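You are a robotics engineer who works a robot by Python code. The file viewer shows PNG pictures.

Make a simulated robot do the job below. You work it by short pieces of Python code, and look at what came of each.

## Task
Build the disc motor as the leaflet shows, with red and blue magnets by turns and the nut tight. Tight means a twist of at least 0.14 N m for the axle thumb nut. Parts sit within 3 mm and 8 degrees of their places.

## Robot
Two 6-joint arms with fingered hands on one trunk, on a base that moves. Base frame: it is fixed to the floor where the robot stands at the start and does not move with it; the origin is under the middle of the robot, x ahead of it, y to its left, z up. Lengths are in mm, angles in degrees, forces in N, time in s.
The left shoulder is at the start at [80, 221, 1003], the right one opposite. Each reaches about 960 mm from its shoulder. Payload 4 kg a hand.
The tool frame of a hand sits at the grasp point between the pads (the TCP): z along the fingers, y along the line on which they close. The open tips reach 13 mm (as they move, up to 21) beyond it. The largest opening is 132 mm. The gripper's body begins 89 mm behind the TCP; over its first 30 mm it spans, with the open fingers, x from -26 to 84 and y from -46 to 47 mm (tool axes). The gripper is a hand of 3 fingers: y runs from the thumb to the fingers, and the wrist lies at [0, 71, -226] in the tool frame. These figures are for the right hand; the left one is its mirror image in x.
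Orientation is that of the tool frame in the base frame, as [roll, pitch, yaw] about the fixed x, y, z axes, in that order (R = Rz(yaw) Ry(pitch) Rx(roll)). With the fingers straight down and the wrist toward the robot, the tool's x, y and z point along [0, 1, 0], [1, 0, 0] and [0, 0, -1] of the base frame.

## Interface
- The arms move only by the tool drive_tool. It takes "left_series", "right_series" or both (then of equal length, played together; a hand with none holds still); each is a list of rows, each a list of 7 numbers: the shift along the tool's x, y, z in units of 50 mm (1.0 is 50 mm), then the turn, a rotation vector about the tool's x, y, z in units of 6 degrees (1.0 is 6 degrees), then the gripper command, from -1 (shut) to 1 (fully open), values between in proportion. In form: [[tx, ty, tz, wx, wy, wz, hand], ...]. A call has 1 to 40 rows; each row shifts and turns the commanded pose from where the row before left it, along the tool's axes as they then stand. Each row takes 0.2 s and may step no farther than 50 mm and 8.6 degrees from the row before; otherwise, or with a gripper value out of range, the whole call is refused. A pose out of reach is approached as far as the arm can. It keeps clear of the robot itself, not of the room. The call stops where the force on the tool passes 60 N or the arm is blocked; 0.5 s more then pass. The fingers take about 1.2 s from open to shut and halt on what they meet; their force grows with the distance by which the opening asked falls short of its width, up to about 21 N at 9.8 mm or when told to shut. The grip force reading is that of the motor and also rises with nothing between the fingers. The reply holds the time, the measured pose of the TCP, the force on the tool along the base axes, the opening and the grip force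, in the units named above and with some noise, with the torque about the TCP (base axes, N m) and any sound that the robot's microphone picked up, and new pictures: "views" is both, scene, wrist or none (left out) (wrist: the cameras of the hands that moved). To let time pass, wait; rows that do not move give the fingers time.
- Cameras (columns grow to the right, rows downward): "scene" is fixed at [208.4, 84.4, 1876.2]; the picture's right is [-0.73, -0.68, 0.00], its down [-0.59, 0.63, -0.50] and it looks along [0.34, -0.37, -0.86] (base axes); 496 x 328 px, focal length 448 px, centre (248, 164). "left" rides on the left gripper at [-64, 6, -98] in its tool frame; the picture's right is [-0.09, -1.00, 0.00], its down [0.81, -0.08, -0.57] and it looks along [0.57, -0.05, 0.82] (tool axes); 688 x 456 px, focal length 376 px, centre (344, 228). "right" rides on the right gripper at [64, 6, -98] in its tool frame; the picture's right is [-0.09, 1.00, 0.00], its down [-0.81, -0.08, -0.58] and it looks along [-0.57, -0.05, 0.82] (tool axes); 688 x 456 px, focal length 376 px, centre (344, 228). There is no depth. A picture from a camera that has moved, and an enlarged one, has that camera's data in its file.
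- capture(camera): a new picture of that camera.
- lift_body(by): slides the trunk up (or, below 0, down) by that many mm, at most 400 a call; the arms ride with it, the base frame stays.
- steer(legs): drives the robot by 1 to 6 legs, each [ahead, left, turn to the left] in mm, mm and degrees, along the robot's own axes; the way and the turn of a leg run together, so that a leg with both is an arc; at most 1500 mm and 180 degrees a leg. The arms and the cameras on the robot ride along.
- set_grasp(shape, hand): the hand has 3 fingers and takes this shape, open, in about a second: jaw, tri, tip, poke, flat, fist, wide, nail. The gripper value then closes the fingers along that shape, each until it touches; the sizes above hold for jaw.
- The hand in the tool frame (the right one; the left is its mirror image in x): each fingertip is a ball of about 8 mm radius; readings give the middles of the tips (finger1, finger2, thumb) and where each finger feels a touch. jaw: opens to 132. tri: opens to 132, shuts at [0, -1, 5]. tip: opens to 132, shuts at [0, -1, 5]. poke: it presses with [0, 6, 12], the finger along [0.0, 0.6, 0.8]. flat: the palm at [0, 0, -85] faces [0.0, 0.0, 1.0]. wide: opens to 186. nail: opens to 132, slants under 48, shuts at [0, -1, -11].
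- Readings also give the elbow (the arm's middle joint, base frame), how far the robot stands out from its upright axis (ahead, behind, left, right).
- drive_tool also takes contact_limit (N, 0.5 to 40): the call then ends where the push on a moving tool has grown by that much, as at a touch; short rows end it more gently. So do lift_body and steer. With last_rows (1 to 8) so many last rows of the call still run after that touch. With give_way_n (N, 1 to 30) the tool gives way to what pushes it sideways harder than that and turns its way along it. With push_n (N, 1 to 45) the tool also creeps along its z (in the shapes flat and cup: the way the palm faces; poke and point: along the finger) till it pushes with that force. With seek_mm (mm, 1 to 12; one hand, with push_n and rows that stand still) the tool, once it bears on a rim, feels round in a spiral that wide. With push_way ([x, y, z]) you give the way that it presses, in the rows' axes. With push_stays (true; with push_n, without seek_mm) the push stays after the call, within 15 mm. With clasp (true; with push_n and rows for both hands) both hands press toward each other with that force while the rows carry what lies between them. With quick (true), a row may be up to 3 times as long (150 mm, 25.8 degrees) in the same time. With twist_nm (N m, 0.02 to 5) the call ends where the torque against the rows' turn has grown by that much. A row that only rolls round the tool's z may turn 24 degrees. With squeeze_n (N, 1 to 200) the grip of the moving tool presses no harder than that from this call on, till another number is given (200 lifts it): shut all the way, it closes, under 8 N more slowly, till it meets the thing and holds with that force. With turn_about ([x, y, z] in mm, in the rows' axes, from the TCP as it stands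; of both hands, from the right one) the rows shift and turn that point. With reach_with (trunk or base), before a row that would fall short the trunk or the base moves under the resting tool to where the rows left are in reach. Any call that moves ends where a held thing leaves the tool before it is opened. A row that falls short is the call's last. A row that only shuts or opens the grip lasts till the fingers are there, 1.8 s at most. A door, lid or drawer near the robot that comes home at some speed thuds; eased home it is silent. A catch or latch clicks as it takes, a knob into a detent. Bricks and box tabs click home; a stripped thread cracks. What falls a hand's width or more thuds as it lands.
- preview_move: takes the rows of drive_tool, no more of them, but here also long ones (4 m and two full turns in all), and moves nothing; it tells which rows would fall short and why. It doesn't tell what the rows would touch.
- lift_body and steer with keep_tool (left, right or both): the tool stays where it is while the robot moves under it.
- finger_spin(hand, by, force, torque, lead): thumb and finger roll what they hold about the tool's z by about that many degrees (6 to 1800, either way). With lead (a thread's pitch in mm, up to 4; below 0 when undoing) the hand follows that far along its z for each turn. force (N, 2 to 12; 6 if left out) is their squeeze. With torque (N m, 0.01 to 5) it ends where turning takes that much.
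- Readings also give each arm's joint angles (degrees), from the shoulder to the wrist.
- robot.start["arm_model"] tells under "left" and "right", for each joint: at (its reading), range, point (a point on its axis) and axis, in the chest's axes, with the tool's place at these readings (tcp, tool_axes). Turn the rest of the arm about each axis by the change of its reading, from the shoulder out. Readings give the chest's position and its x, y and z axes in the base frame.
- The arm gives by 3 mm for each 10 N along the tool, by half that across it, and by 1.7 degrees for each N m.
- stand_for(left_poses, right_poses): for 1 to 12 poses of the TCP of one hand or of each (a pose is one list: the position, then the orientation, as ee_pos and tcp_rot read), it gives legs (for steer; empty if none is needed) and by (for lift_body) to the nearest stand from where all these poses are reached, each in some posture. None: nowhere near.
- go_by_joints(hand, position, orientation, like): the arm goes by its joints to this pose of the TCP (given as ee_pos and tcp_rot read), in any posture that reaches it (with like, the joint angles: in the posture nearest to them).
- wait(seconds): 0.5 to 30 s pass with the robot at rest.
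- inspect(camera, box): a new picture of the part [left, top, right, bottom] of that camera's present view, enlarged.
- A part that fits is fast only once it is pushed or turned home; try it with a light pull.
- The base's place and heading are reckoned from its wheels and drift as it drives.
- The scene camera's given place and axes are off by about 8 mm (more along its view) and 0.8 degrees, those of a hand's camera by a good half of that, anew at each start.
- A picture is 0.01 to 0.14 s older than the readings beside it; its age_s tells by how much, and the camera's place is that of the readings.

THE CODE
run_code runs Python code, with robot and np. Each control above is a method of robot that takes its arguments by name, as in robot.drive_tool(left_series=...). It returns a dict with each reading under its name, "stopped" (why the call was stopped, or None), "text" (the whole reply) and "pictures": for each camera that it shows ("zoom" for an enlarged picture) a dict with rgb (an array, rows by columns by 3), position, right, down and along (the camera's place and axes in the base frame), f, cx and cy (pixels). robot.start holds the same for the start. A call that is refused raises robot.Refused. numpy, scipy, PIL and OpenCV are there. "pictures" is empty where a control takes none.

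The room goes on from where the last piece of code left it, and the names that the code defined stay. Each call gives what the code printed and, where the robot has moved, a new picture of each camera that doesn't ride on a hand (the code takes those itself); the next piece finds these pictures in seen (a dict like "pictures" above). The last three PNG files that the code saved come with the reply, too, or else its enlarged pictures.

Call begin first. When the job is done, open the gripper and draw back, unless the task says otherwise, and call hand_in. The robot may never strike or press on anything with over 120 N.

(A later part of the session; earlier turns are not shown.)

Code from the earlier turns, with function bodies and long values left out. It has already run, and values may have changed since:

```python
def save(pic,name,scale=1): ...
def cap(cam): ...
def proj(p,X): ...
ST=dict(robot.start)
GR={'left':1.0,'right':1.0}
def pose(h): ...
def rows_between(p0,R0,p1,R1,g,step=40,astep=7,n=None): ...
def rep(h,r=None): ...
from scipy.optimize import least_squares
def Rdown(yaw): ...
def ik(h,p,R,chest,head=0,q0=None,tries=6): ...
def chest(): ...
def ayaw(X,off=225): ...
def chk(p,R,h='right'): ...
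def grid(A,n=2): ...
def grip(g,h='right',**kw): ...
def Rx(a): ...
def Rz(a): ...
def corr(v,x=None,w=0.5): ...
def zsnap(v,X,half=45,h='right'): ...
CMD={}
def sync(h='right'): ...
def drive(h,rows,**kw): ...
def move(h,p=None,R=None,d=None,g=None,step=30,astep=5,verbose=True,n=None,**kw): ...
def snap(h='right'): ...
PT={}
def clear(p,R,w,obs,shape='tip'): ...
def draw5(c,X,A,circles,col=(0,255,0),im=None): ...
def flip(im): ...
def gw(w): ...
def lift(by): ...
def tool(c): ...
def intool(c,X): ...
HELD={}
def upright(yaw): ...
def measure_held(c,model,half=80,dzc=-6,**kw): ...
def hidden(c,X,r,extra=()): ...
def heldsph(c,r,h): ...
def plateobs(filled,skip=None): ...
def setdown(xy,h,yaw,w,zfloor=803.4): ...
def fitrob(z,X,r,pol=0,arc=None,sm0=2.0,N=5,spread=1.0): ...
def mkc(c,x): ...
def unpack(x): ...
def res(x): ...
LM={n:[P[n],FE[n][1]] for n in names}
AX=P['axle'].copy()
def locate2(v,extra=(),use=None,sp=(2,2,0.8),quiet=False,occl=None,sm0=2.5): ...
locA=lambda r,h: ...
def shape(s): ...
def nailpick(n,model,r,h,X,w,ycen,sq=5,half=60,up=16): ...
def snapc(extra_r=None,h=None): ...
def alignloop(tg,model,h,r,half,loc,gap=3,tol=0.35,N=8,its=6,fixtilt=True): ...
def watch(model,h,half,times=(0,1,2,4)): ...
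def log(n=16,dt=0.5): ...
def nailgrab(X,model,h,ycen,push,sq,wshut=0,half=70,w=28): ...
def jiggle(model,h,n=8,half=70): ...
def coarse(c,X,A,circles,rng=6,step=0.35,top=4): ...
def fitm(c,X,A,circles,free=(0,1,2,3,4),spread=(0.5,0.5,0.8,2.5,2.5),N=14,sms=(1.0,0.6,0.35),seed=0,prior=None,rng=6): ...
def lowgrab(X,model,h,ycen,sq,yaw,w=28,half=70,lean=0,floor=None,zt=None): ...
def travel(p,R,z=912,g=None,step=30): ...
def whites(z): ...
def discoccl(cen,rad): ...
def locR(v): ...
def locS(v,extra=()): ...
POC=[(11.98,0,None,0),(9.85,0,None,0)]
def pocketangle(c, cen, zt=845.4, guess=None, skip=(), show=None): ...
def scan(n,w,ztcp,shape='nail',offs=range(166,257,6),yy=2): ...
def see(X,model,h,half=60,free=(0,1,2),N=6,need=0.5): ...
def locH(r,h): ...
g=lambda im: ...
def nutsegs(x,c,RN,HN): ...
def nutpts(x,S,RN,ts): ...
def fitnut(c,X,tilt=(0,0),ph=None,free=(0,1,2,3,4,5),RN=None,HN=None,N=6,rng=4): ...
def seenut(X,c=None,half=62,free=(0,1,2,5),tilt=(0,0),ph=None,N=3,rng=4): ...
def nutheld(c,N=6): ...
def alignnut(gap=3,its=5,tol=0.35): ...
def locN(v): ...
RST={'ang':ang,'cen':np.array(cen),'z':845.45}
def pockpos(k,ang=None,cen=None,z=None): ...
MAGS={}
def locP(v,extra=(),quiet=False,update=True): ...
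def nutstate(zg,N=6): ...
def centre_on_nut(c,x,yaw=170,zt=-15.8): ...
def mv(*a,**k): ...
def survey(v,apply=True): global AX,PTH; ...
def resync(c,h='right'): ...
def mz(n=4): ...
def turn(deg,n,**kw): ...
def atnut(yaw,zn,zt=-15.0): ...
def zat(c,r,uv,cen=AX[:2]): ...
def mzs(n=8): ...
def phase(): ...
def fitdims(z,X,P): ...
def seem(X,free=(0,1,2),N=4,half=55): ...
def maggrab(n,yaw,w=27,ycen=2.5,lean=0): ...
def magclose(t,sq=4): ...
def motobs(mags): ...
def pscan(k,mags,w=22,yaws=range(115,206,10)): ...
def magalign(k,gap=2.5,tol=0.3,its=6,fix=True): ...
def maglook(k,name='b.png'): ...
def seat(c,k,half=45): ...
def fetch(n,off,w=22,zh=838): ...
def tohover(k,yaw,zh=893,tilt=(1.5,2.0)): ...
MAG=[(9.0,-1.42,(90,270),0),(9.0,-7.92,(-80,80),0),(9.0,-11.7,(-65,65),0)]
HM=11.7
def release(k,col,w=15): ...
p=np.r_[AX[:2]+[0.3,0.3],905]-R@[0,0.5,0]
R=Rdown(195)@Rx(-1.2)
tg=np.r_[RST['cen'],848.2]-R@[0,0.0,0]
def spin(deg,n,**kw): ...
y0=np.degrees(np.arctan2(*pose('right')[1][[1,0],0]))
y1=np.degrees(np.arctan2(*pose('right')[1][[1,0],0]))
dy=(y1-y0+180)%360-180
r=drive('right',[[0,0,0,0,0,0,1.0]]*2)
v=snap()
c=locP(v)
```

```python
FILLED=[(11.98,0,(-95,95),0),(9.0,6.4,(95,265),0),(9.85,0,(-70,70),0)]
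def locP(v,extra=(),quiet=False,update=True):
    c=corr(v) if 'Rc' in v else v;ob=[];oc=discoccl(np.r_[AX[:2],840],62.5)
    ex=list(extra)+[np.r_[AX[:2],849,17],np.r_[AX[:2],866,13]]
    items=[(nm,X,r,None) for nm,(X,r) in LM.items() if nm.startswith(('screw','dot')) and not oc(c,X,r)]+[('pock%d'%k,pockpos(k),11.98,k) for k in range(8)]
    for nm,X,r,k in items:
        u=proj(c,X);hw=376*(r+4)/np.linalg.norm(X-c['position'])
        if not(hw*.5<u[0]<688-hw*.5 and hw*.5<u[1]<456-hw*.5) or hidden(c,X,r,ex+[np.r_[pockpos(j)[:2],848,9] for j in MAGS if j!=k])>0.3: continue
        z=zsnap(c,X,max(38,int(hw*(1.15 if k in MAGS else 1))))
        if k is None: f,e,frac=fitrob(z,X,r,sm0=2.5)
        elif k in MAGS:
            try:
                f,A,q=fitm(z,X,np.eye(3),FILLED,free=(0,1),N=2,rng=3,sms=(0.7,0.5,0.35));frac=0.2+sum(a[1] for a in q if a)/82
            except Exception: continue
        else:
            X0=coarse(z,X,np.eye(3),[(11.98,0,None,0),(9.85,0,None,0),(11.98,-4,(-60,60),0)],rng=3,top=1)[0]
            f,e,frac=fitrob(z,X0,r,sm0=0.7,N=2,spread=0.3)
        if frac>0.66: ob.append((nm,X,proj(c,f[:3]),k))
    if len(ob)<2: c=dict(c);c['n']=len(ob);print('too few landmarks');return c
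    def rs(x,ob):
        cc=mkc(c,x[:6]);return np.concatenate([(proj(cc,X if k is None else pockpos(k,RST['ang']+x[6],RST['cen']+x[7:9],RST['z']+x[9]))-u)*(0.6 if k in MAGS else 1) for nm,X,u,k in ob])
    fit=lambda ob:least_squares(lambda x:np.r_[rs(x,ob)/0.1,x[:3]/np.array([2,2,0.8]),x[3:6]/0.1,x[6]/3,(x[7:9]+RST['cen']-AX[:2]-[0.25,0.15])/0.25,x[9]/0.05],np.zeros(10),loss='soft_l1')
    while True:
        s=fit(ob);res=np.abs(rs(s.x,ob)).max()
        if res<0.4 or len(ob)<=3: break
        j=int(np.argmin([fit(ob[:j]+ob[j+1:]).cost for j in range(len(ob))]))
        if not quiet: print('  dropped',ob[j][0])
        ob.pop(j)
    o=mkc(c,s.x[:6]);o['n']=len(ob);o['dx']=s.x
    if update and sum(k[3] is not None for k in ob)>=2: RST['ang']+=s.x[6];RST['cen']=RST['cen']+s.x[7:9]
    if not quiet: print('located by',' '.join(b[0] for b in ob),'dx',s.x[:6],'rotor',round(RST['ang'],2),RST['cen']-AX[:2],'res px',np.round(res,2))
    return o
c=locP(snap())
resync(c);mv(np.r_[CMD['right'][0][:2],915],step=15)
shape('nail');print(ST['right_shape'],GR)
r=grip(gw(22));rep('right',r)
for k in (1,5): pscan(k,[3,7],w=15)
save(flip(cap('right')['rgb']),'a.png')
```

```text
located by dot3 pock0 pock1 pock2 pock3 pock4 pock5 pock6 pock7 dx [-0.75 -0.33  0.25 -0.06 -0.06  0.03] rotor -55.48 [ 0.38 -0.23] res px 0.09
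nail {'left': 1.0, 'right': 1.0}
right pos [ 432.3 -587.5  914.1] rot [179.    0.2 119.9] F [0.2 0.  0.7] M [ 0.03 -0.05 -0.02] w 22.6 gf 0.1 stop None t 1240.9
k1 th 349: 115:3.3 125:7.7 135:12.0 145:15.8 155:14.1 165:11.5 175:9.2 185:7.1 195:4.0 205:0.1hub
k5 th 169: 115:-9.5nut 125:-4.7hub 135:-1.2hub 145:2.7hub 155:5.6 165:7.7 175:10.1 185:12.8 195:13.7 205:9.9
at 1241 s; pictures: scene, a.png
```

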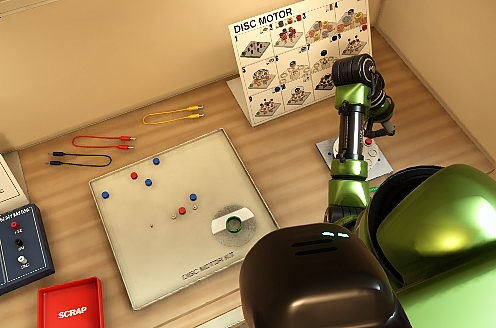

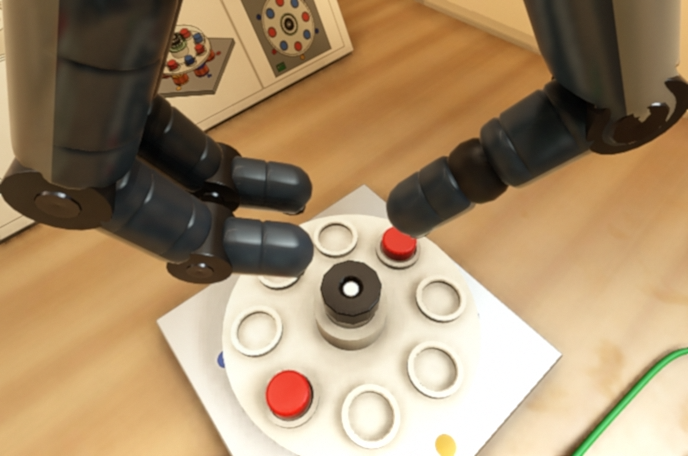

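```python
scan('mR1',23,802.2,offs=range(226,263,4))
for off in (244,248,252): print(off,chk(np.r_[PT['mR1'][:2],802],Rdown(ayaw(PT['mR1'],off))),chk(np.r_[PT['mR1'][:2],900],Rdown(ayaw(PT['mR1'],off))))
sync('right');c=fetch('mR1',248)
```

```text
mR1 az 1: 226:-2.6peg2 230:-1.3peg2 234:-0.0peg2 238:1.3peg2 242:2.7 246:4.0 250:5.4 254:6.8 258:7.2 262:6.0
244 ([-16.0, 6.0, 94.0, -21.0, -66.0, -147.0], 'elbow z', 1003, 'depth', 297) ([-16.0, 9.0, 107.0, -19.0, -81.0, -153.0], 'elbow z', 1008, 'depth', 314)
248 ([-15.0, 6.0, 94.0, -18.0, -64.0, -152.0], 'elbow z', 1003, 'depth', 295) ([-15.0, 9.0, 107.0, -16.0, -80.0, -157.0], 'elbow z', 1008, 'depth', 313)
252 ([-15.0, 5.0, 95.0, -15.0, -63.0, -157.0], 'elbow z', 1003, 'depth', 294) ([-15.0, 9.0, 108.0, -14.0, -79.0, -161.0], 'elbow z', 1007, 'depth', 312)
yaw 249.20225314261558 clear (4.4, 'peg2') ([-15.0, 6.0, 94.0, -18.0, -64.0, -152.0], 'elbow z', 1003, 'depth', 297)
right pos [ 666.2 -151.7  838. ] rot [ 179.7   -0.1 -110.7] F [ 0.4  0.5 -0.7] M [0.02 0.01 0.01] w 23.9 gf 0.0 stop None t 1249.8
seen [ 664.63 -150.95  815.9 ] [(-0.15, 16), (-0.02, 24), (-0.03, 21)] in tool [ 0.69  0.65 22.6 ]
seen [ 665.42 -150.69  815.9 ] [(-0.11, 23), (-0.02, 23), (-0.02, 21)] in tool [0.07 3.19 0.48]
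right pos [ 667.  -152.2  802.3] rot [ 179.9   -0.1 -110.7] F [-0.4  0.7  2.4] M [ 0.   -0.07 -0.03] w 22.9 gf 0.1 stop stopped in row 6 (right hand): the force on the tool changed by as much as was asked; the commanded pose now lies on the row's line, as far along as the tool got t 1255.9
[None, None, [0.6, -18.0, -0.5]]
seen [ 664.61 -150.71  815.82] [(-0.01, 27), (0.01, 22), (-0.0, 21)] in tool [ -0.29   2.91 -13.09]
right pos [ 667.1 -152.1  802.1] rot [ 179.8   -0.1 -110.7] F [1.2 0.6 2.9] M [ 0.   -0.01  0.  ] w 10.3 gf 4.4 stop None t 1257.7
[[12.1, 12.7, -11.2], [-12.2, 13.7, -11.2], [-0.5, -13.3, -12.4]] [[6.8, 8.9, -8.4], [-7.2, 8.5, -6.8], [0.3, -7.8, -9.4]]
right pos [ 666.  -152.6  818.8] rot [-179.7    0.1 -110.7] F [-0.5  0.2  0. ] M [-0.01 -0.01  0.02] w 10.2 gf 4.2 stop None t 1259.0
[[5.8, 9.1, -7.4], [-7.8, 8.2, -8.2], [1.5, -5.3, -11.8]]
fit [(-0.0, 25), (-0.01, 19), (0.01, 15)] tilt [-3.74  0.76]
held at [ -0.11   3.84 -13.22] tilt in tool [0.53 3.45]
at 1259 s; pictures: scene, a.png
```

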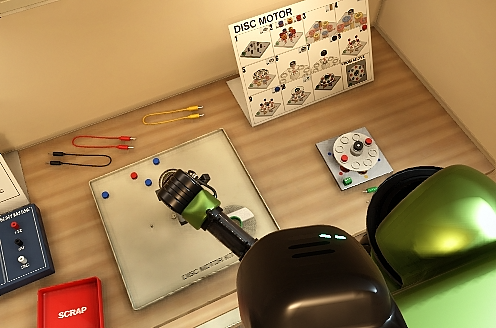

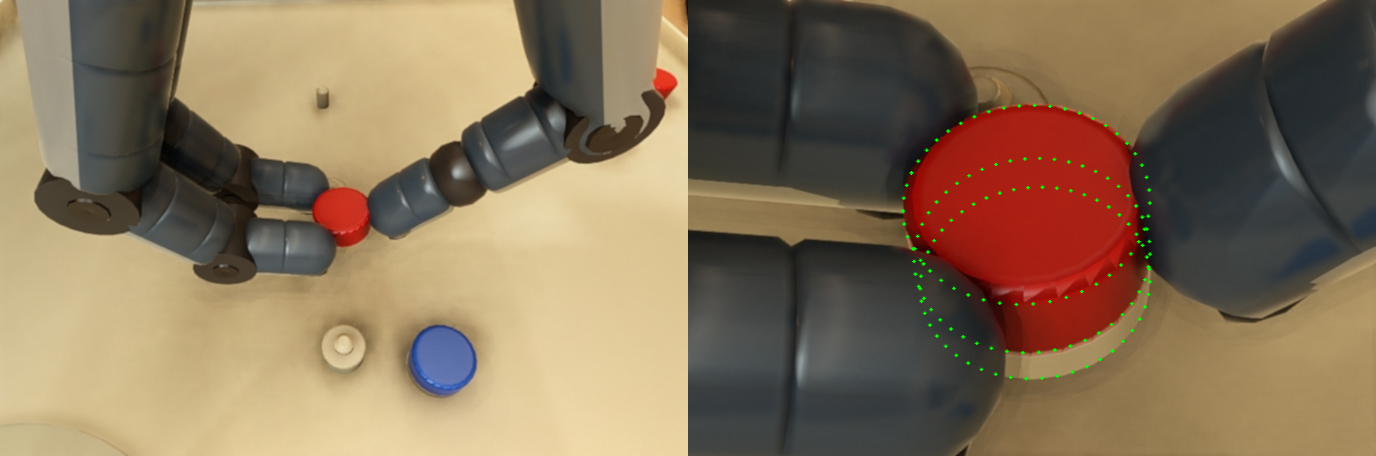

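```python
def insert(k,yaw,tilt=(0.8,2.5)):
    v,c=tohover(k,yaw,tilt=tilt)
    c,e=magalign(k,gap=1.8,tol=0.35,fix=False)
    if np.linalg.norm(e[:2])>0.8: raise Exception('not aligned')
    r=move('right',d=[-e[0]*0.5,-e[1]*0.5,-(e[2]+2.0)],step=0.75,contact_limit=1.2);print(r.get('right_touch'))
    c=corr(snap());z=zsnap(c,pockpos(k)+[0,0,4],55)
    save(grid([flip(c['rgb']),flip(z['rgb'])]),'a.png')
insert(5,183)
```

```text
clear (12.6, 'hub') ([50.0, 6.0, 101.0, -17.0, -74.0, -154.0], 'elbow z', 1006, 'depth', 289)
right pos [ 388.1 -581.   888.6] rot [ 177.5   -1.2 -177.1] F [0.1 0.1 0.1] M [-0.04 -0.02 -0.01] w 9.4 gf 3.1 stop None t 1268.5
fit [(0.0, 24), (-0.02, 14), (0.0, 13)] tilt [-2.61 -0.26]
held at [  0.29   3.46 -13.13] tilt in tool [3.79 2.32]
located by dot3 dot4 screw0 screw1 screw2 pock1 pock5 pock6 dx [-0.16  0.75 -0.49  0.04 -0.    0.12] rotor -55.51 [ 0.51 -0.18] res px 0.07
located by dot3 dot4 screw0 screw1 screw2 pock1 pock5 pock6 dx [-0.19  0.8  -0.46  0.04 -0.01  0.12] rotor -55.51 [ 0.51 -0.18] res px 0.07
fit [(-0.01, 23), (0.0, 12), (-0.0, 14)] tilt [-3.49  0.96]
held at [  0.31   3.56 -12.99] tilt in tool [4.59 3.62]
bottom - pocket [ 0.81 -0.31 47.18]
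located by dot3 dot4 pock0 pock2 dx [-0.75  0.16  0.15  0.   -0.01  0.07] rotor -55.51 [ 0.44 -0.2 ] res px 0.03
fit [(0.01, 26), (-0.09, 11), (-0.0, 15)] tilt [-2.82  3.64]
held at [  0.21   4.49 -12.85] tilt in tool [3.83 6.33]
bottom - pocket [0.14 1.11 6.75]
located by dot3 dot4 pock0 pock2 dx [ 0.03 -0.27 -0.34 -0.01  0.03  0.06] rotor -55.51 [ 0.39 -0.16] res px 0.02
fit [(-0.01, 26), (-0.01, 14), (0.0, 14)] tilt [-2.21  4.  ]
held at [  0.25   4.59 -12.98] tilt in tool [3.2  6.65]
bottom - pocket [-0.53 -0.36  2.34]
located by dot3 dot4 pock0 pock2 dx [-0.5  -0.26  0.18 -0.01  0.02  0.07] rotor -55.5 [ 0.43 -0.19] res px 0.02
fit [(0.01, 28), (-0.01, 13), (0.01, 12)] tilt [0.61 1.42]
held at [  0.03   4.1  -12.99] tilt in tool [0.5  3.93]
bottom - pocket [-0.   -0.27  1.85]
right pos [ 388.8 -582.7  842.7] rot [ 177.4   -1.2 -177. ] F [ 0.3  0.  -0.5] M [-0.02  0.    0.03] w 9.2 gf 3.2 stop None t 1275.7
[[6.4, 8.5, -10.3], [-7.2, 8.7, -8.3], [1.4, -6.0, -11.1]]
at 1276 s; pictures: scene, b.png, a.png
```

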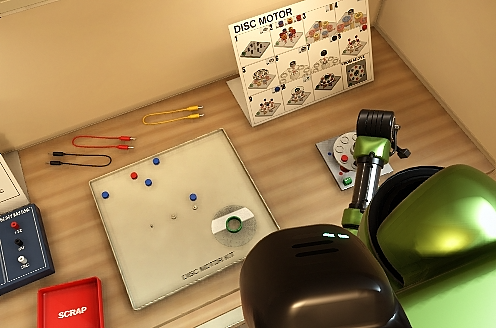

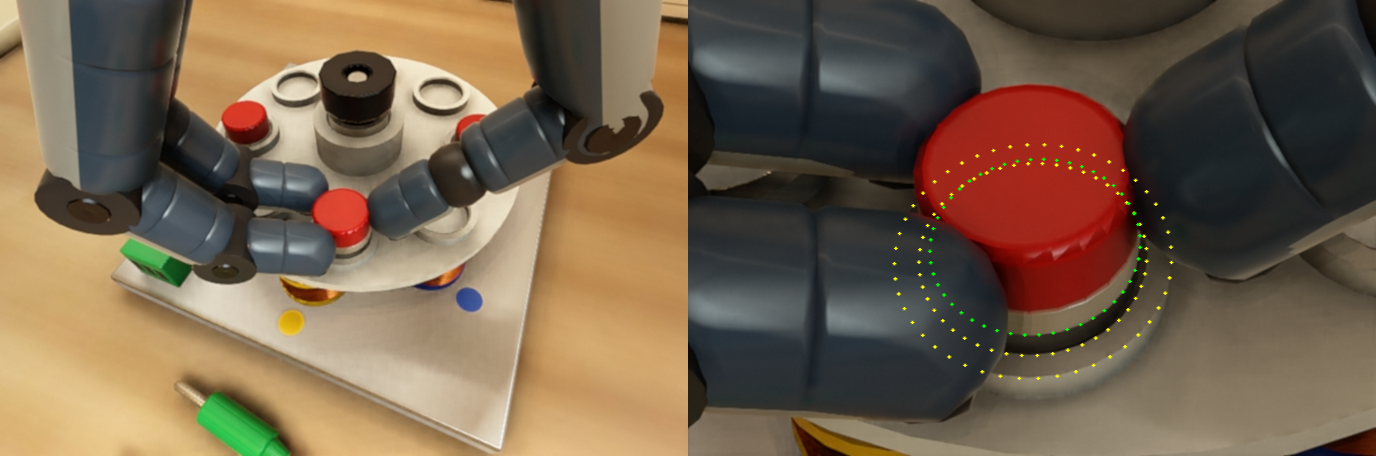

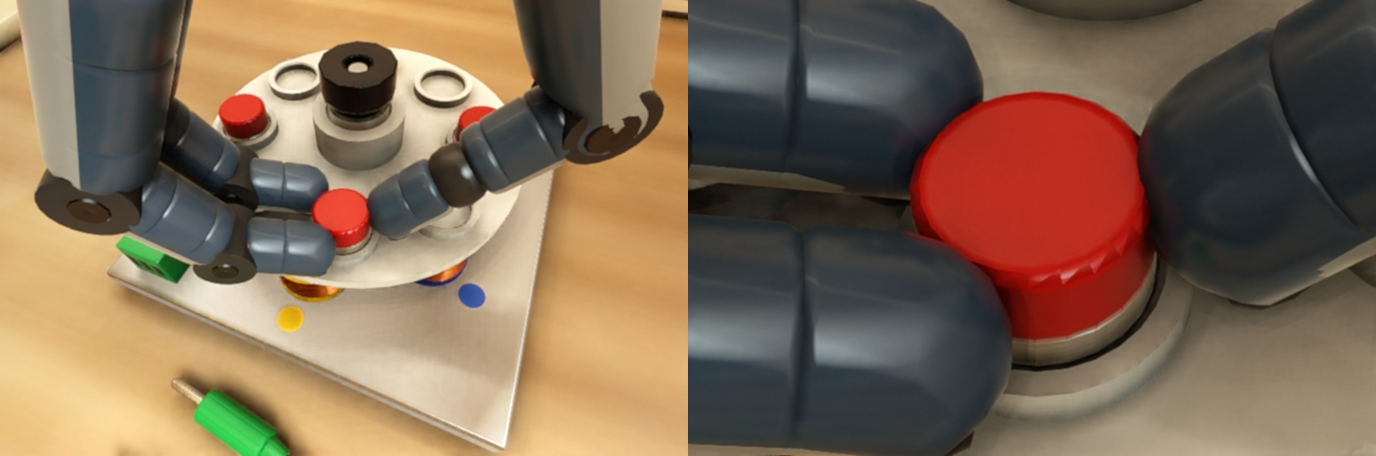

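```python
c=release(5,'R')
for off in (172,178,184,190): print(off,chk(np.r_[PT['mR4'][:2],802],Rdown(ayaw(PT['mR4'],off))),chk(np.r_[PT['mR4'][:2],900],Rdown(ayaw(PT['mR4'],off))))
scan('mR4',23,802.2,offs=range(172,215,6))
```

```text
right pos [ 389.  -582.7  841.9] rot [ 177.4   -1.2 -177. ] F [-0.7 -0.5  0.1] M [-0.01  0.06  0.02] w 14.1 gf 0.1 stop None t 1277.5
None
located by dot3 dot4 screw0 pock1 pock2 pock5 pock6 dx [-0.44 -0.01 -0.27 -0.02 -0.03  0.05] rotor -55.42 [ 0.47 -0.18] res px 0.03
magnet 5 [ 0.24 -0.23  0.  ] [(0.02, 29), (0.01, 19)]
172 None ([-19.0, 57.0, 26.0, -39.0, -94.0, -75.0], 'elbow z', 1201, 'depth', 517)
178 None ([-19.0, 54.0, 33.0, -40.0, -93.0, -82.0], 'elbow z', 1180, 'depth', 507)
184 None ([-19.0, 51.0, 39.0, -40.0, -91.0, -88.0], 'elbow z', 1165, 'depth', 498)
190 None ([-19.0, 49.0, 43.0, -40.0, -89.0, -94.0], 'elbow z', 1152, 'depth', 491)
mR4 az 2: 172:15.7 178:12.9 184:10.0 190:7.5 196:5.2 202:3.4 208:1.9rim 214:0.7rim
at 1282 s; pictures: scene, b.png
```

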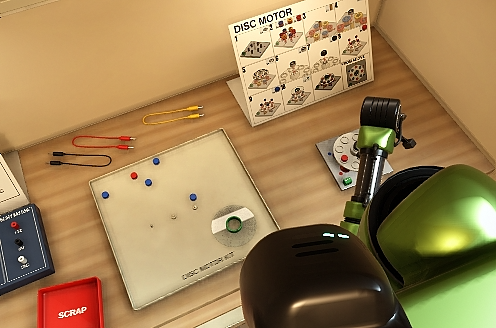

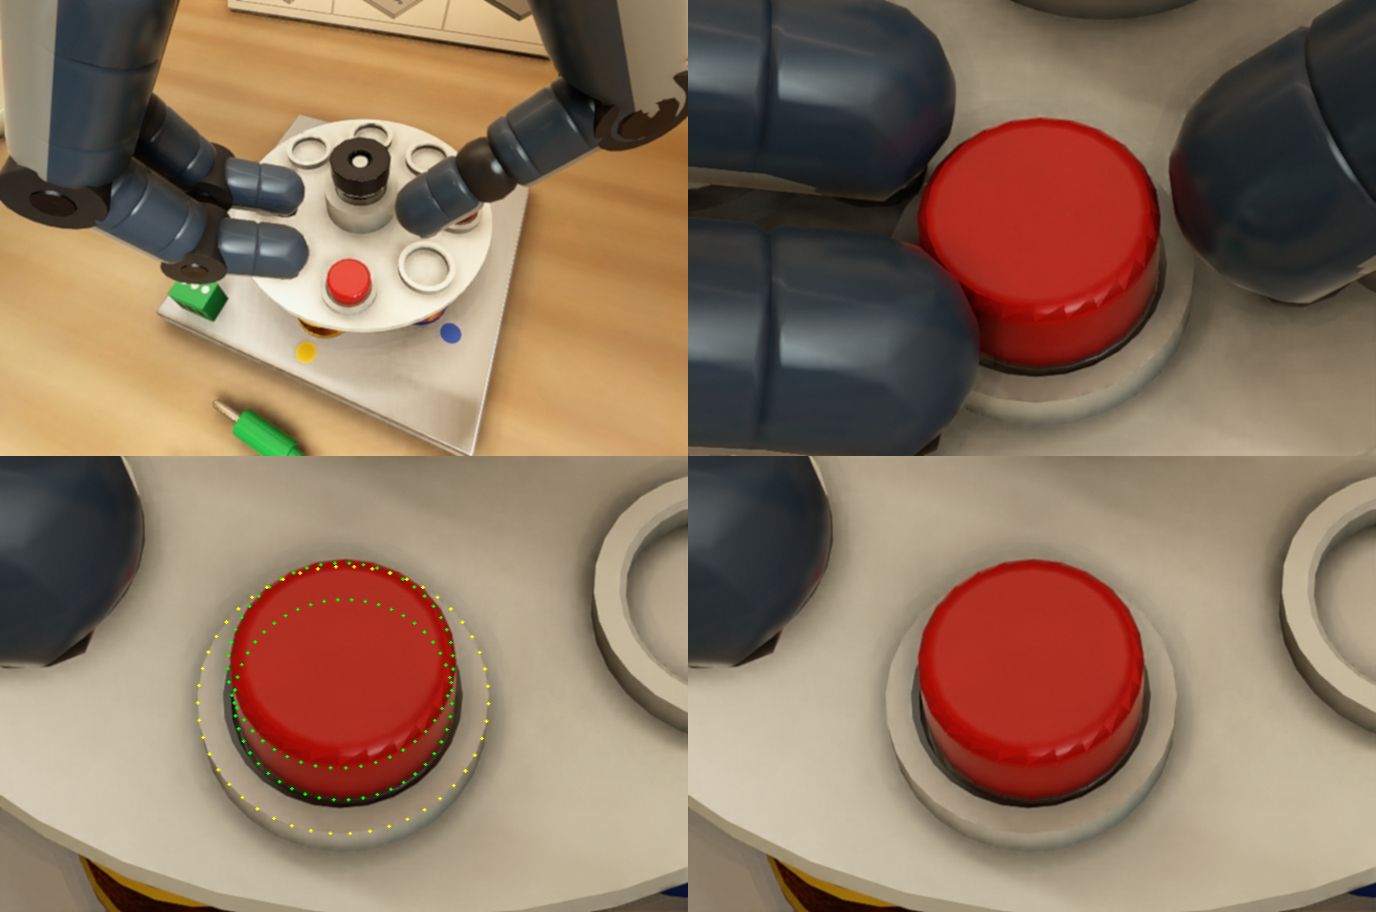

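```python
def chkz(p,R,dz):
    c_,C=chest();head=np.degrees(np.arctan2(C[1,0],C[0,0]))
    so=ik('right',p,R,c_+[0,0,dz],head,q0=ST['right_joint angles'])
    if not so: return None
    return np.round(so[0][[0,1,3,4,5,6]]).tolist()
for n,offs in (('mR4',(184,190,196)),('mB3',(184,200,230)),('mB4',(238,244,250)),('mB2',(166,178,250))):
    for off in offs:
        R=Rdown(ayaw(PT[n],off));print(n,off,[chkz(np.r_[PT[n][:2],z],R,dz) for dz in (0,-80) for z in (802,880)])
for k,y in ((1,150),(2,160),(4,176)):
    print(k,[chkz(np.r_[pockpos(k)[:2],z],Rdown(y),dz) for dz in (0,-80) for z in (842,900)])
```

```text
mR4 184 [None, [-19.0, 52.0, 33.0, -40.0, -88.0, -85.0], [-19.0, 52.0, 34.0, -40.0, -88.0, -86.0], [-19.0, 50.0, 49.0, -41.0, -99.0, -95.0]]
mR4 190 [None, [-19.0, 49.0, 38.0, -40.0, -86.0, -91.0], [-19.0, 49.0, 39.0, -40.0, -86.0, -92.0], [-19.0, 49.0, 53.0, -40.0, -97.0, -100.0]]
mR4 196 [None, [-19.0, 47.0, 43.0, -40.0, -84.0, -98.0], [-19.0, 47.0, 43.0, -40.0, -84.0, -98.0], [-19.0, 47.0, 56.0, -39.0, -94.0, -106.0]]
mB3 184 [[-18.0, 42.0, 38.0, -40.0, -85.0, -82.0], [-18.0, 39.0, 57.0, -40.0, -96.0, -92.0], [-18.0, 39.0, 57.0, -40.0, -97.0, -92.0], [-18.0, 41.0, 67.0, -42.0, -106.0, -100.0]]
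mB3 200 [[-18.0, 37.0, 48.0, -40.0, -78.0, -97.0], [-18.0, 35.0, 64.0, -39.0, -88.0, -106.0], [-18.0, 35.0, 64.0, -39.0, -89.0, -106.0], [-18.0, 38.0, 73.0, -39.0, -98.0, -114.0]]
mB3 230 [[-16.0, 30.0, 60.0, -30.0, -63.0, -128.0], [-16.0, 30.0, 73.0, -28.0, -74.0, -135.0], [-16.0, 30.0, 74.0, -28.0, -74.0, -135.0], [-16.0, 32.0, 82.0, -27.0, -85.0, -140.0]]
mB4 238 [[-24.0, 45.0, 33.0, -30.0, -48.0, -130.0], [-24.0, 41.0, 53.0, -25.0, -63.0, -139.0], [-24.0, 41.0, 54.0, -25.0, -63.0, -139.0], [-24.0, 43.0, 64.0, -23.0, -74.0, -145.0]]
mB4 244 [[-23.0, 44.0, 36.0, -26.0, -46.0, -139.0], [-23.0, 40.0, 55.0, -21.0, -61.0, -147.0], [-23.0, 40.0, 55.0, -21.0, -61.0, -147.0], [-23.0, 42.0, 66.0, -19.0, -72.0, -151.0]]
mB4 250 [[-23.0, 43.0, 38.0, -20.0, -44.0, -148.0], [-23.0, 40.0, 56.0, -16.0, -59.0, -154.0], [-23.0, 40.0, 56.0, -16.0, -59.0, -154.0], [-23.0, 41.0, 67.0, -15.0, -71.0, -158.0]]
mB2 166 [None, [-12.0, 62.0, 12.0, -37.0, -90.0, -65.0], [-12.0, 63.0, 12.0, -37.0, -91.0, -65.0], [-12.0, 54.0, 42.0, -39.0, -108.0, -79.0]]
mB2 178 [None, [-13.0, 52.0, 33.0, -40.0, -92.0, -81.0], [-13.0, 52.0, 34.0, -40.0, -92.0, -81.0], [-13.0, 50.0, 50.0, -41.0, -103.0, -90.0]]
mB2 250 [[-9.0, 35.0, 52.0, -19.0, -50.0, -150.0], [-9.0, 34.0, 66.0, -16.0, -63.0, -155.0], [-9.0, 34.0, 66.0, -16.0, -64.0, -155.0], [-9.0, 36.0, 76.0, -15.0, -75.0, -159.0]]
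1 [[38.0, 19.0, 84.0, -38.0, -88.0, -112.0], [38.0, 20.0, 91.0, -38.0, -95.0, -118.0], [38.0, 21.0, 93.0, -38.0, -98.0, -120.0], [38.0, 25.0, 99.0, -39.0, -105.0, -125.0]]
2 [[37.0, 12.0, 93.0, -35.0, -86.0, -120.0], [36.0, 14.0, 100.0, -35.0, -93.0, -126.0], [36.0, 16.0, 102.0, -35.0, -96.0, -128.0], [36.0, 19.0, 107.0, -36.0, -103.0, -133.0]]
4 [[44.0, 3.0, 105.0, -25.0, -76.0, -141.0], [44.0, 5.0, 112.0, -25.0, -85.0, -145.0], [44.0, 7.0, 114.0, -25.0, -88.0, -147.0], [44.0, 11.0, 120.0, -25.0, -97.0, -151.0]]
at 1282 s; pictures: none, as the robot has not moved
```

```python
sync('right');mv(np.r_[CMD['right'][0][:2],990],step=25)
print(pose('left')[0]);lift(-80);rep('right')
c=fetch('mR4',190)
```

```text
[ 684.8  703.2 1185.2]
trunk [143.5, 71.1, 1292.5] None
right pos [ 387.3 -583.3  909.3] rot [ 177.4   -1.2 -177. ] F [0.4 0.4 0.3] M [ 0.   -0.01  0.01] w 25.8 gf 0.1 stop None t 1284.8
yaw 192.2287340510111 clear (7.3, 'rim') ([-19.0, 49.0, 38.0, -40.0, -86.0, -92.0], 'elbow z', 1078, 'depth', 494)
right pos [ 836.4 -136.3  840.2] rot [-179.9    0.1 -167.7] F [ 0.9 -0.3 -1.2] M [ 0.02  0.01 -0.03] w 21.8 gf 0.0 stop None t 1291.7
seen [ 837.93 -132.54  815.9 ] [(-0.11, 17), (-0.01, 25), (-0.03, 18)] in tool [-0.74  2.98 24.89]
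seen [ 838.82 -132.67  815.9 ] [(-0.08, 25), (-0.05, 23), (-0.02, 14)] in tool [0.53 3.02 0.17]
right pos [ 838.2 -135.5  803.3] rot [-179.9    0.1 -167.7] F [-0.3 -0.1  0.4] M [-0.01  0.04 -0.05] w 22.1 gf 0.1 stop stopped in row 6 (right hand): the force on the tool changed by as much as was asked; the commanded pose now lies on the row's line, as far along as the tool got t 1297.8
[None, None, [0.9, -17.8, -1.8]]
seen [ 837.17 -133.14  816.78] [(-0.04, 27), (-0.03, 14), (0.05, 12)] in tool [  0.31   2.33 -13.61]
right pos [ 837.5 -136.   803.4] rot [-179.9    0.1 -167.7] F [-0.3 -0.8  0.5] M [-0.02 -0.03 -0.01] w 10.6 gf 4.2 stop None t 1299.5
[[11.8, 12.2, -10.4], [-10.9, 13.4, -11.2], [0.6, -13.9, -11.7]] [[7.5, 6.9, -7.5], [-7.0, 8.4, -7.9], [-0.7, -6.6, -12.6]]
right pos [ 839.  -136.5  819.4] rot [-179.9    0.1 -167.7] F [-0.2  0.1  0. ] M [-0.03 -0.01 -0.04] w 10.4 gf 4.6 stop None t 1300.8
[[6.8, 7.4, -9.1], [-7.8, 7.7, -8.6], [-0.5, -7.0, -11.8]]
fit [(-0.02, 23), (-0.02, 16), (0.01, 14)] tilt [-0.97  3.27]
held at [ -0.55   2.94 -13.05] tilt in tool [0.16 3.29]
at 1301 s; pictures: scene, a.png
```

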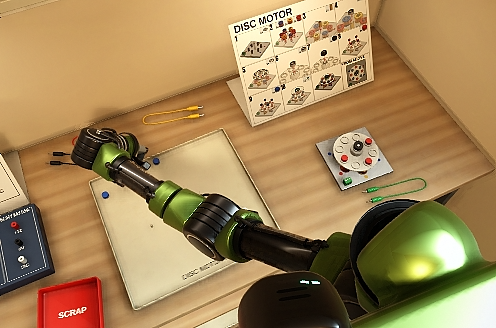

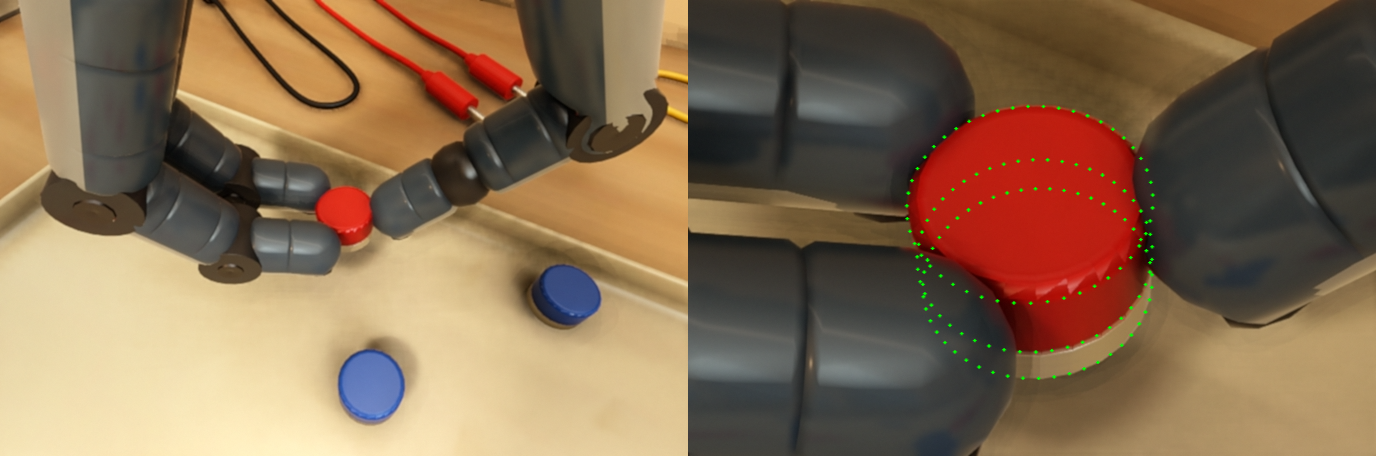

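```python
def backoff():
    p0,R0=CMD['right'];mv(np.r_[p0[:2],900],step=15);mv(np.r_[690,-200,900],step=22)
backoff();insert(1,148)
```

```text
clear (15.7, 'hub') ([39.0, 23.0, 92.0, -36.0, -100.0, -119.0], 'elbow z', 962, 'depth', 389)
right pos [ 472.  -595.1  890.2] rot [177.8  -0.9 148. ] F [ 0.5  0.  -0.7] M [-0.01  0.02 -0.01] w 9.4 gf 4.1 stop None t 1311.1
fit [(-0.01, 21), (0.01, 17), (-0.01, 16)] tilt [0.83 0.32]
held at [ -0.61   2.87 -12.97] tilt in tool [0.38 2.98]
located by pock0 pock1 pock2 pock6 pock7 dx [-0.84  0.26  0.37  0.   -0.01 -0.  ] rotor -55.45 [0.26 0.15] res px 0.11
located by pock0 pock1 pock2 pock6 pock7 dx [-0.86  0.31  0.37 -0.   -0.01 -0.  ] rotor -55.44 [0.26 0.15] res px 0.08
fit [(0.0, 19), (-0.01, 16), (0.0, 16)] tilt [-0.3   0.45]
held at [ -0.78   2.65 -12.58] tilt in tool [1.4  2.49]
bottom - pocket [-3.52  1.99 46.23]
located by pock2 pock6 pock7 dx [-0.3   0.81 -0.02  0.02  0.    0.  ] rotor -55.52 [0.25 0.14] res px 0.03
fit [(-0.01, 22), (-0.0, 19), (0.01, 16)] tilt [1.27 0.89]
held at [ -0.63   2.91 -12.93] tilt in tool [0.32 3.65]
bottom - pocket [-0.33 -0.07  7.33]
located by pock2 pock6 pock7 dx [-0.17 -0.05 -0.13  0.01 -0.   -0.  ] rotor -55.53 [0.25 0.15] res px 0.02
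fit [(-0.02, 25), (-0.01, 18), (0.01, 15)] tilt [1.22 1.43]
held at [ -0.48   3.08 -12.94] tilt in tool [0.62 4.08]
bottom - pocket [0.76 0.19 1.87]
located by pock2 pock6 pock7 dx [-0.52  0.25 -0.42 -0.02 -0.   -0.  ] rotor -55.5 [0.26 0.15] res px 0.04
fit [(-0.02, 22), (-0.01, 19), (0.01, 15)] tilt [1.21 0.26]
held at [ -0.43   2.97 -13.11] tilt in tool [0.01 3.04]
bottom - pocket [0.11 0.27 2.45]
right pos [ 475.3 -596.8  841.6] rot [177.8  -1.  147.9] F [0.3 0.  0.6] M [-0.03 -0.01 -0.02] w 9.3 gf 4.1 stop None t 1318.3
[[7.9, 7.2, -6.8], [-7.0, 8.1, -7.2], [0.4, -6.9, -11.3]]
at 1319 s; pictures: scene, b.png, a.png
```

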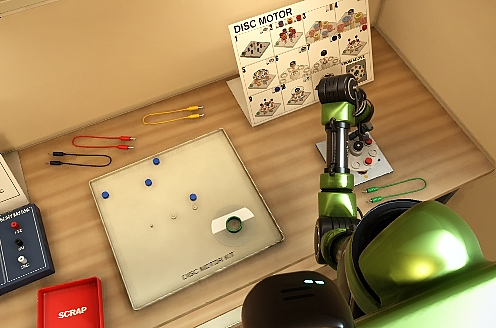

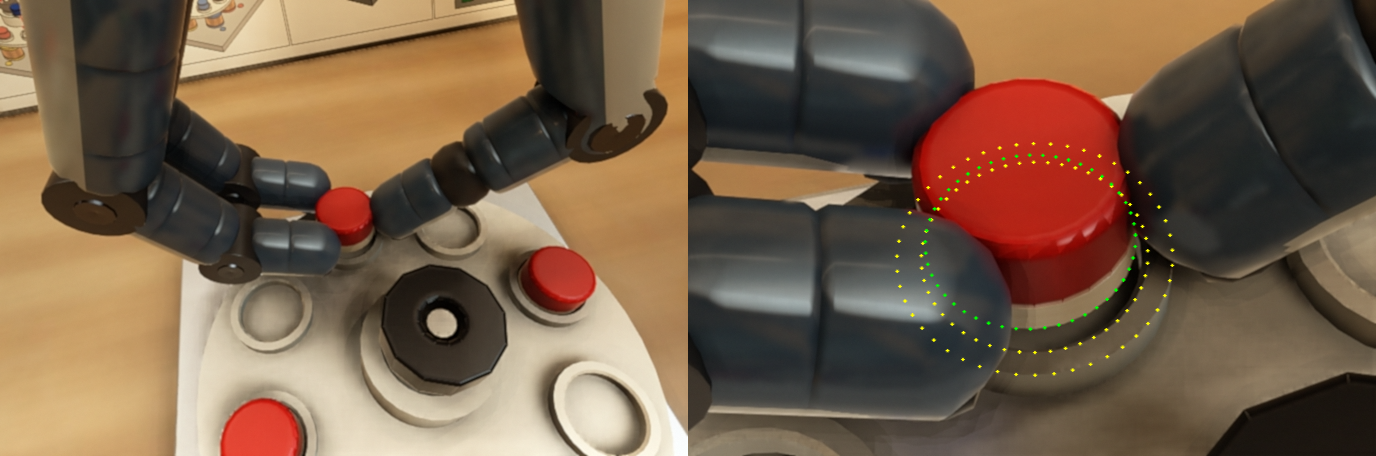

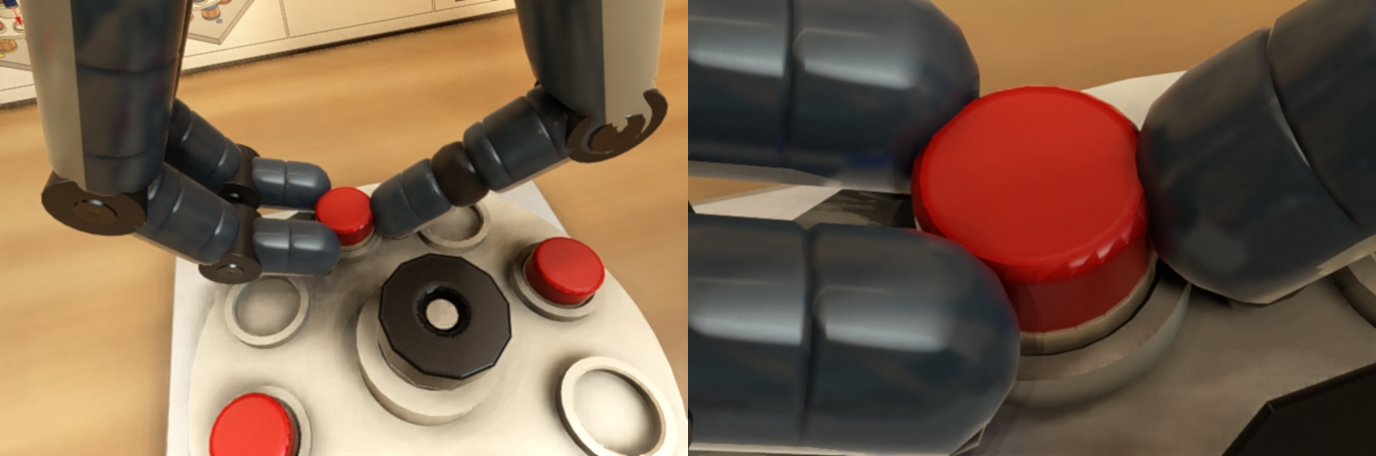

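```python
c=release(1,'R')
def pscan2(k,yaws,w=14,tilt=(0.5,2.5),eng=1.5):
    a=np.radians(tilt);a=np.r_[a,-np.sqrt(1-a@a)];keep=HELD['a'];HELD['a']=a;s='k%d th %d:'%(k,(RST['ang']+45*k)%360)
    for y in yaws:
        R=upright(y);p=pockpos(k)+[0,0,-eng]-R@[0,2.8,-1.4];cl=clear(p,R,w,motobs([j for j in MAGS if j!=k]),'nail');s+=' %d:%s%s'%(y,cl[0],cl[1])
    HELD['a']=keep;print(s)
for t in (-3,0,2.5,6):
    print('tilt',t);pscan2(2,range(150,172,3),tilt=(0.5,t));pscan2(4,range(166,188,3),tilt=(0.5,t))
```

```text
right pos [ 475.3 -597.1  841.6] rot [177.8  -0.9 147.9] F [ 0.  -0.1  1.3] M [-0.01  0.    0.03] w 13.9 gf 0.0 stop None t 1319.8
None
located by pock0 pock1 pock2 pock6 pock7 dx [ 0.05  0.79  0.86 -0.02 -0.04  0.  ] rotor -55.75 [0.25 0.14] res px 0.25
magnet 1 [0.19 0.1  0.  ] [(-0.01, 30), (0.01, 21)]
tilt -3
k2 th 34: 150:-2.8nut 153:-0.9nut 156:1.0nut 159:3.0nut 162:3.5m1 165:2.8m1 168:2.1m1 171:1.5m1
k4 th 124: 166:1.4m5 169:1.9m5 172:2.6m5 175:3.3m5 178:3.0nut 181:1.0nut 184:-0.9nut 187:-2.8nut
tilt 0
k2 th 34: 150:-3.3nut 153:-1.3nut 156:0.8nut 159:2.9nut 162:2.6m1 165:1.8m1 168:1.0m1 171:0.4m1
k4 th 124: 166:0.2m5 169:0.8m5 172:1.6m5 175:2.4m5 178:2.9nut 181:0.9nut 184:-1.2nut 187:-3.3nut
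tilt 2.5
k2 th 34: 150:-3.4nut 153:-1.2nut 156:0.9nut 159:2.7hub 162:1.9m1 165:0.9m1 168:0.1m1 171:-0.6m1
k4 th 124: 166:-0.8m5 169:-0.1m5 172:0.7m5 175:1.6m5 178:2.6m5 181:1.0nut 184:-1.1nut 187:-3.2nut
tilt 6
k2 th 34: 150:-3.3nut 153:-1.1nut 156:0.2hub 159:1.5hub 162:0.8m1 165:-0.3m1 168:-1.2m1 171:-2.1m1
k4 th 124: 166:-2.3m5 169:-1.5m5 172:-0.5m5 175:0.5m5 178:1.6hub 181:0.2hub 184:-1.1hub 187:-3.1nut
at 1324 s; pictures: scene, b.png
```

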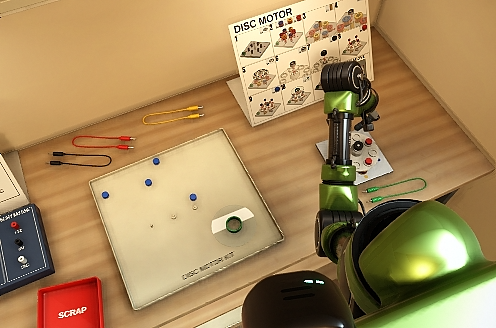

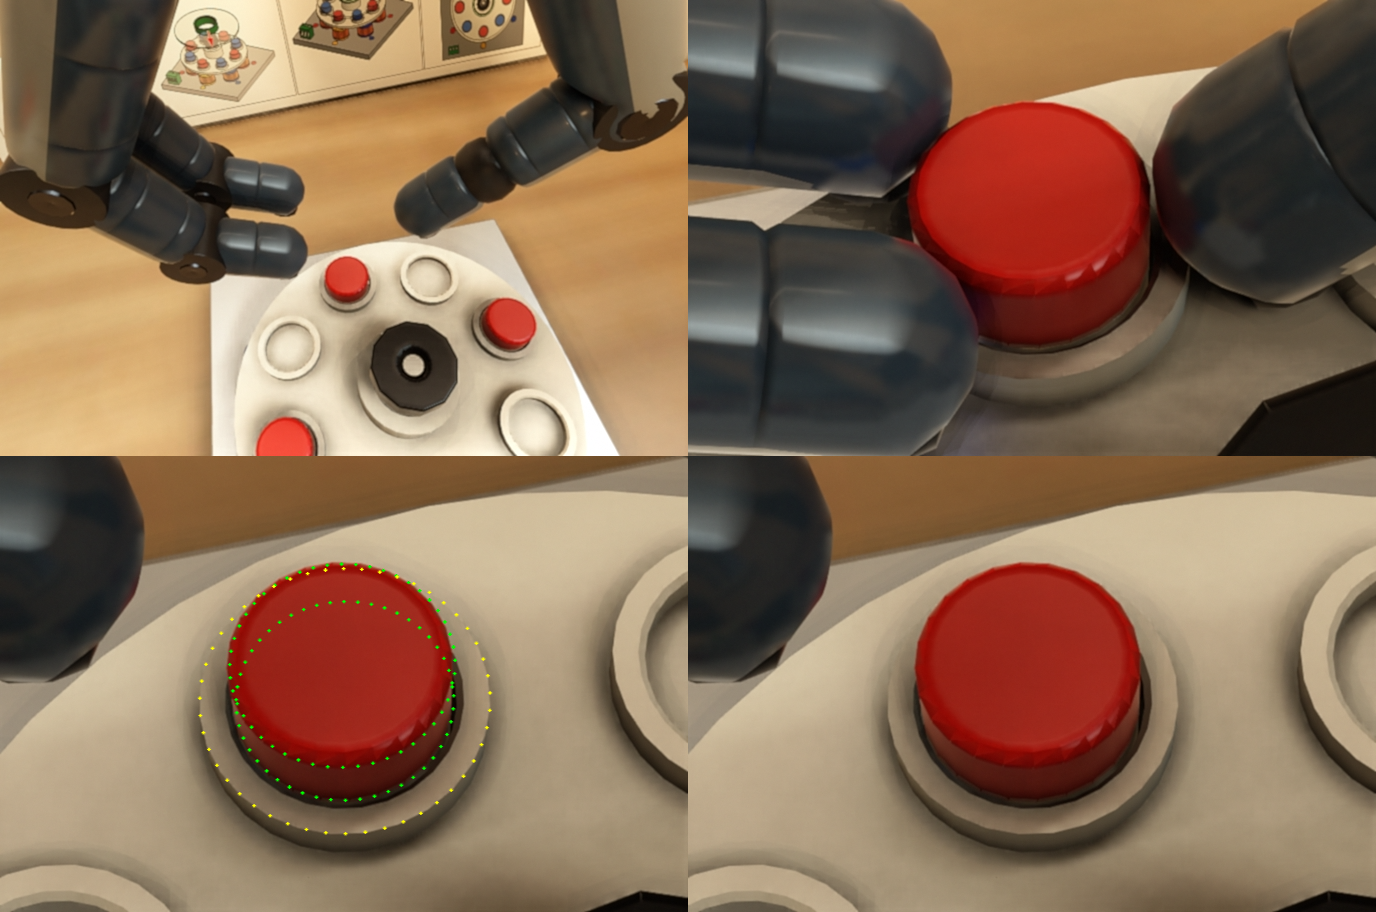

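```python
resync(c);mv(np.r_[CMD['right'][0][:2],905],step=15)
mv(np.r_[560,-400,905],Rdown(180),step=30)
c=fetch('mB3',200)
```

```text
yaw 201.12901369739436 clear (15.1, 'mB2') ([-18.0, 35.0, 64.0, -39.0, -89.0, -107.0], 'elbow z', 1009, 'depth', 443)
  off the command by [1.77 2.   3.7 ]
right pos [ 795.7 -149.5  840.6] rot [ 179.9    0.3 -158.8] F [-0.5  0.   0.7] M [-0.05  0.01  0.02] w 22.3 gf 0.0 stop None t 1331.5
seen [ 793.91 -146.08  815.9 ] [(-0.1, 18), (-0.02, 25), (-0.04, 16)] in tool [ 1.25  3.23 25.  ]
seen [ 793.53 -146.47  815.9 ] [(-0.04, 27), (-0.02, 24), (0.02, 13)] in tool [0.09 2.57 0.72]
right pos [ 794.5 -148.1  803.1] rot [ 179.9   -0.2 -158.9] F [0. 0. 0.] M [-0.02  0.02  0.  ] w 22.0 gf 0.0 stop stopped in row 4 (right hand): the force on the tool changed by as much as was asked; the commanded pose now lies on the row's line, as far along as the tool got t 1336.5
None
seen [ 793.48 -145.32  815.78] [(-0.01, 28), (-0.01, 21), (0.02, 14)] in tool [  0.84   2.32 -12.68]
right pos [ 794.  -148.6  803.2] rot [ 179.9   -0.2 -158.9] F [1.2 0.2 0. ] M [0.   0.04 0.01] w 10.5 gf 2.9 stop None t 1338.4
[[11.8, 14.8, -10.8], [-12.0, 13.5, -11.1], [0.1, -14.3, -12.5]] [[7.6, 8.9, -9.3], [-5.3, 8.2, -8.7], [0.3, -5.9, -12.0]]
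right pos [ 793.5 -148.1  819.8] rot [ 179.9   -0.2 -158.9] F [-0.3  0.9 -0.3] M [-0.02  0.   -0.01] w 10.3 gf 3.9 stop None t 1339.8
[[7.0, 10.8, -9.4], [-6.0, 7.5, -10.5], [0.2, -6.6, -11.5]]
fit [(-0.01, 24), (-0.01, 18), (0.01, 17)] tilt [-3.46  4.59]
held at [  0.54   3.69 -12.72] tilt in tool [1.79 5.55]
at 1340 s; pictures: scene, a.png
```

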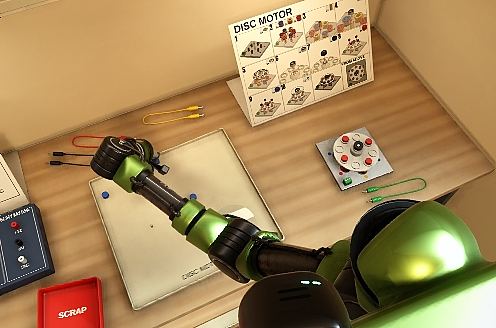

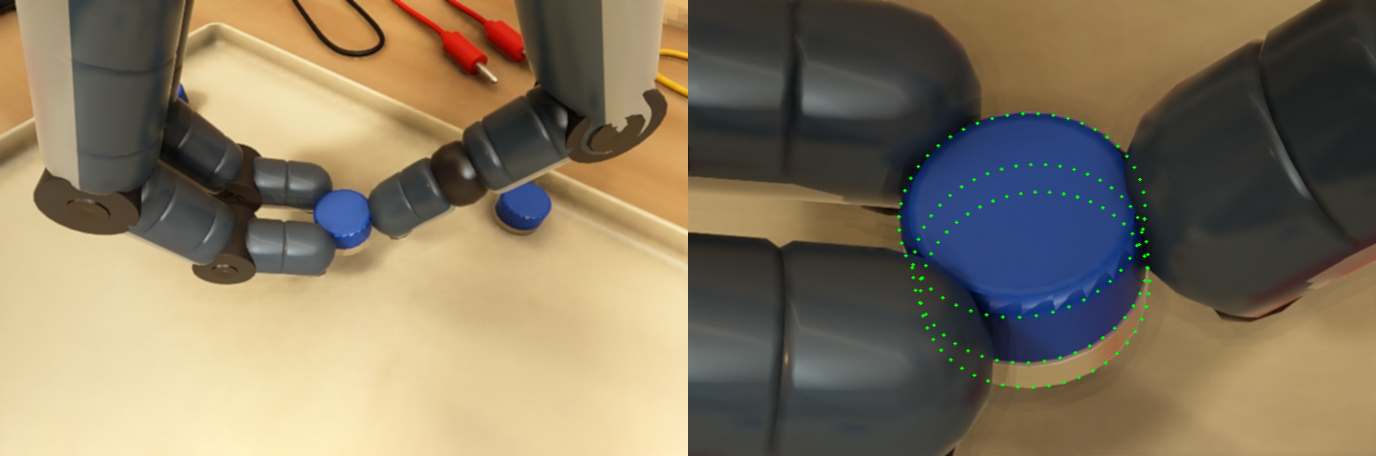

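```python
def magalign(k,gap=2.5,tol=0.3,its=7,fix=False):
    for it in range(its):
        v=snap();c0=corr(v);c=locP(v,extra=heldsph(c0,9,HM))
        X,A,im=measure_held(c,MAG,half=48,dzc=-5,N=4)
        B=X-A[:,2]*HM;tg=pockpos(k);e=B-tg;print('bottom - pocket',e)
        if c.get('n',0)<2 or np.linalg.norm(e[:2])>7:
            save(grid([flip(c['rgb']),im]),'b.png');raise Exception('target not confirmed')
        if np.linalg.norm(e[:2])<tol and e[2]<gap+1.5: break
        if it==its-1: break
        d=tg+[0,0,gap]-B
        if e[2]>30:
            mv(d=np.r_[d[:2],-(e[2]-33)],step=6);d=np.array([0,0,-(33-14)])
        elif e[2]<8: d[:2]*=0.75
        r=move('right',d=d,step=4,verbose=False,contact_limit=2)
        if r['stopped']: print(r.get('right_touch'));save(flip(cap('right')['rgb']),'b.png');raise Exception('touch')
    z=zsnap(c,tg+[0,0,4],60);im=draw5(z,tg,np.eye(3),POC,(255,255,0));im=flip(draw5(z,X,A,MAG[2:],im=im))
    save(grid([flip(c['rgb']),im]),'b.png');return c,e
backoff();v,c=tohover(4,177,tilt=(0.8,1.5))
c,e=magalign(4,gap=2.0,tol=0.35)
```

```text
clear (2.8, 'm5') ([44.0, 8.0, 113.0, -23.0, -90.0, -149.0], 'elbow z', 927, 'depth', 303)
right pos [ 407.5 -551.9  890.3] rot [178.4  -0.9 176.7] F [-0.4  0.   0.3] M [-0.01 -0.02  0.05] w 10.4 gf 3.8 stop None t 1350.4
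fit [(-0.0, 22), (-0.01, 16), (0.0, 16)] tilt [-2.9   2.51]
held at [  0.77   3.42 -12.85] tilt in tool [3.91 3.9 ]
located by dot2 dot3 dot4 screw0 screw1 screw2 pock4 pock5 pock6 pock7 dx [-0.26 -0.01  0.27 -0.04 -0.02  0.1 ] rotor -55.57 [ 0.11 -0.14] res px 0.06
located by dot2 dot3 dot4 screw0 screw1 screw2 pock4 pock5 pock6 pock7 dx [-0.17  0.01  0.31 -0.04 -0.02  0.1 ] rotor -55.57 [ 0.11 -0.14] res px 0.07
fit [(-0.01, 23), (-0.03, 12), (0.01, 16)] tilt [-4.34  3.75]
held at [  0.82   3.49 -12.65] tilt in tool [5.39 5.01]
bottom - pocket [ 0.21  0.2  45.85]
located by dot3 dot4 screw0 screw1 screw2 pock2 pock5 pock6 dx [-0.23  0.11 -0.18 -0.04 -0.03  0.09] rotor -55.52 [ 0.11 -0.14] res px 0.06
fit [(0.0, 21), (-0.01, 15), (-0.0, 15)] tilt [-4.28  4.07]
held at [  0.78   3.53 -12.58] tilt in tool [5.32 5.33]
bottom - pocket [ 0.44  0.92 13.72]
located by dot3 dot4 screw0 screw1 screw2 pock2 pock5 pock6 dx [-0.25 -0.75  0.23 -0.03  0.01  0.03] rotor -55.52 [ 0.11 -0.14] res px 0.11
fit [(-0.01, 22), (-0.01, 13), (-0.0, 16)] tilt [-0.43  3.03]
held at [  0.65   3.55 -13.11] tilt in tool [1.42 4.5 ]
bottom - pocket [-0.62 -0.04  2.02]
located by dot3 dot4 screw0 screw1 screw2 pock2 pock5 pock6 dx [-0.32 -0.77  0.24 -0.03  0.    0.02] rotor -55.53 [ 0.11 -0.15] res px 0.1
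fit [(-0.0, 25), (-0.02, 14), (0.01, 15)] tilt [-3.52  4.19]
held at [  0.95   3.62 -12.91] tilt in tool [4.55 5.48]
bottom - pocket [-0.24 -0.22  1.94]
at 1357 s; pictures: scene, a.png, b.png
```

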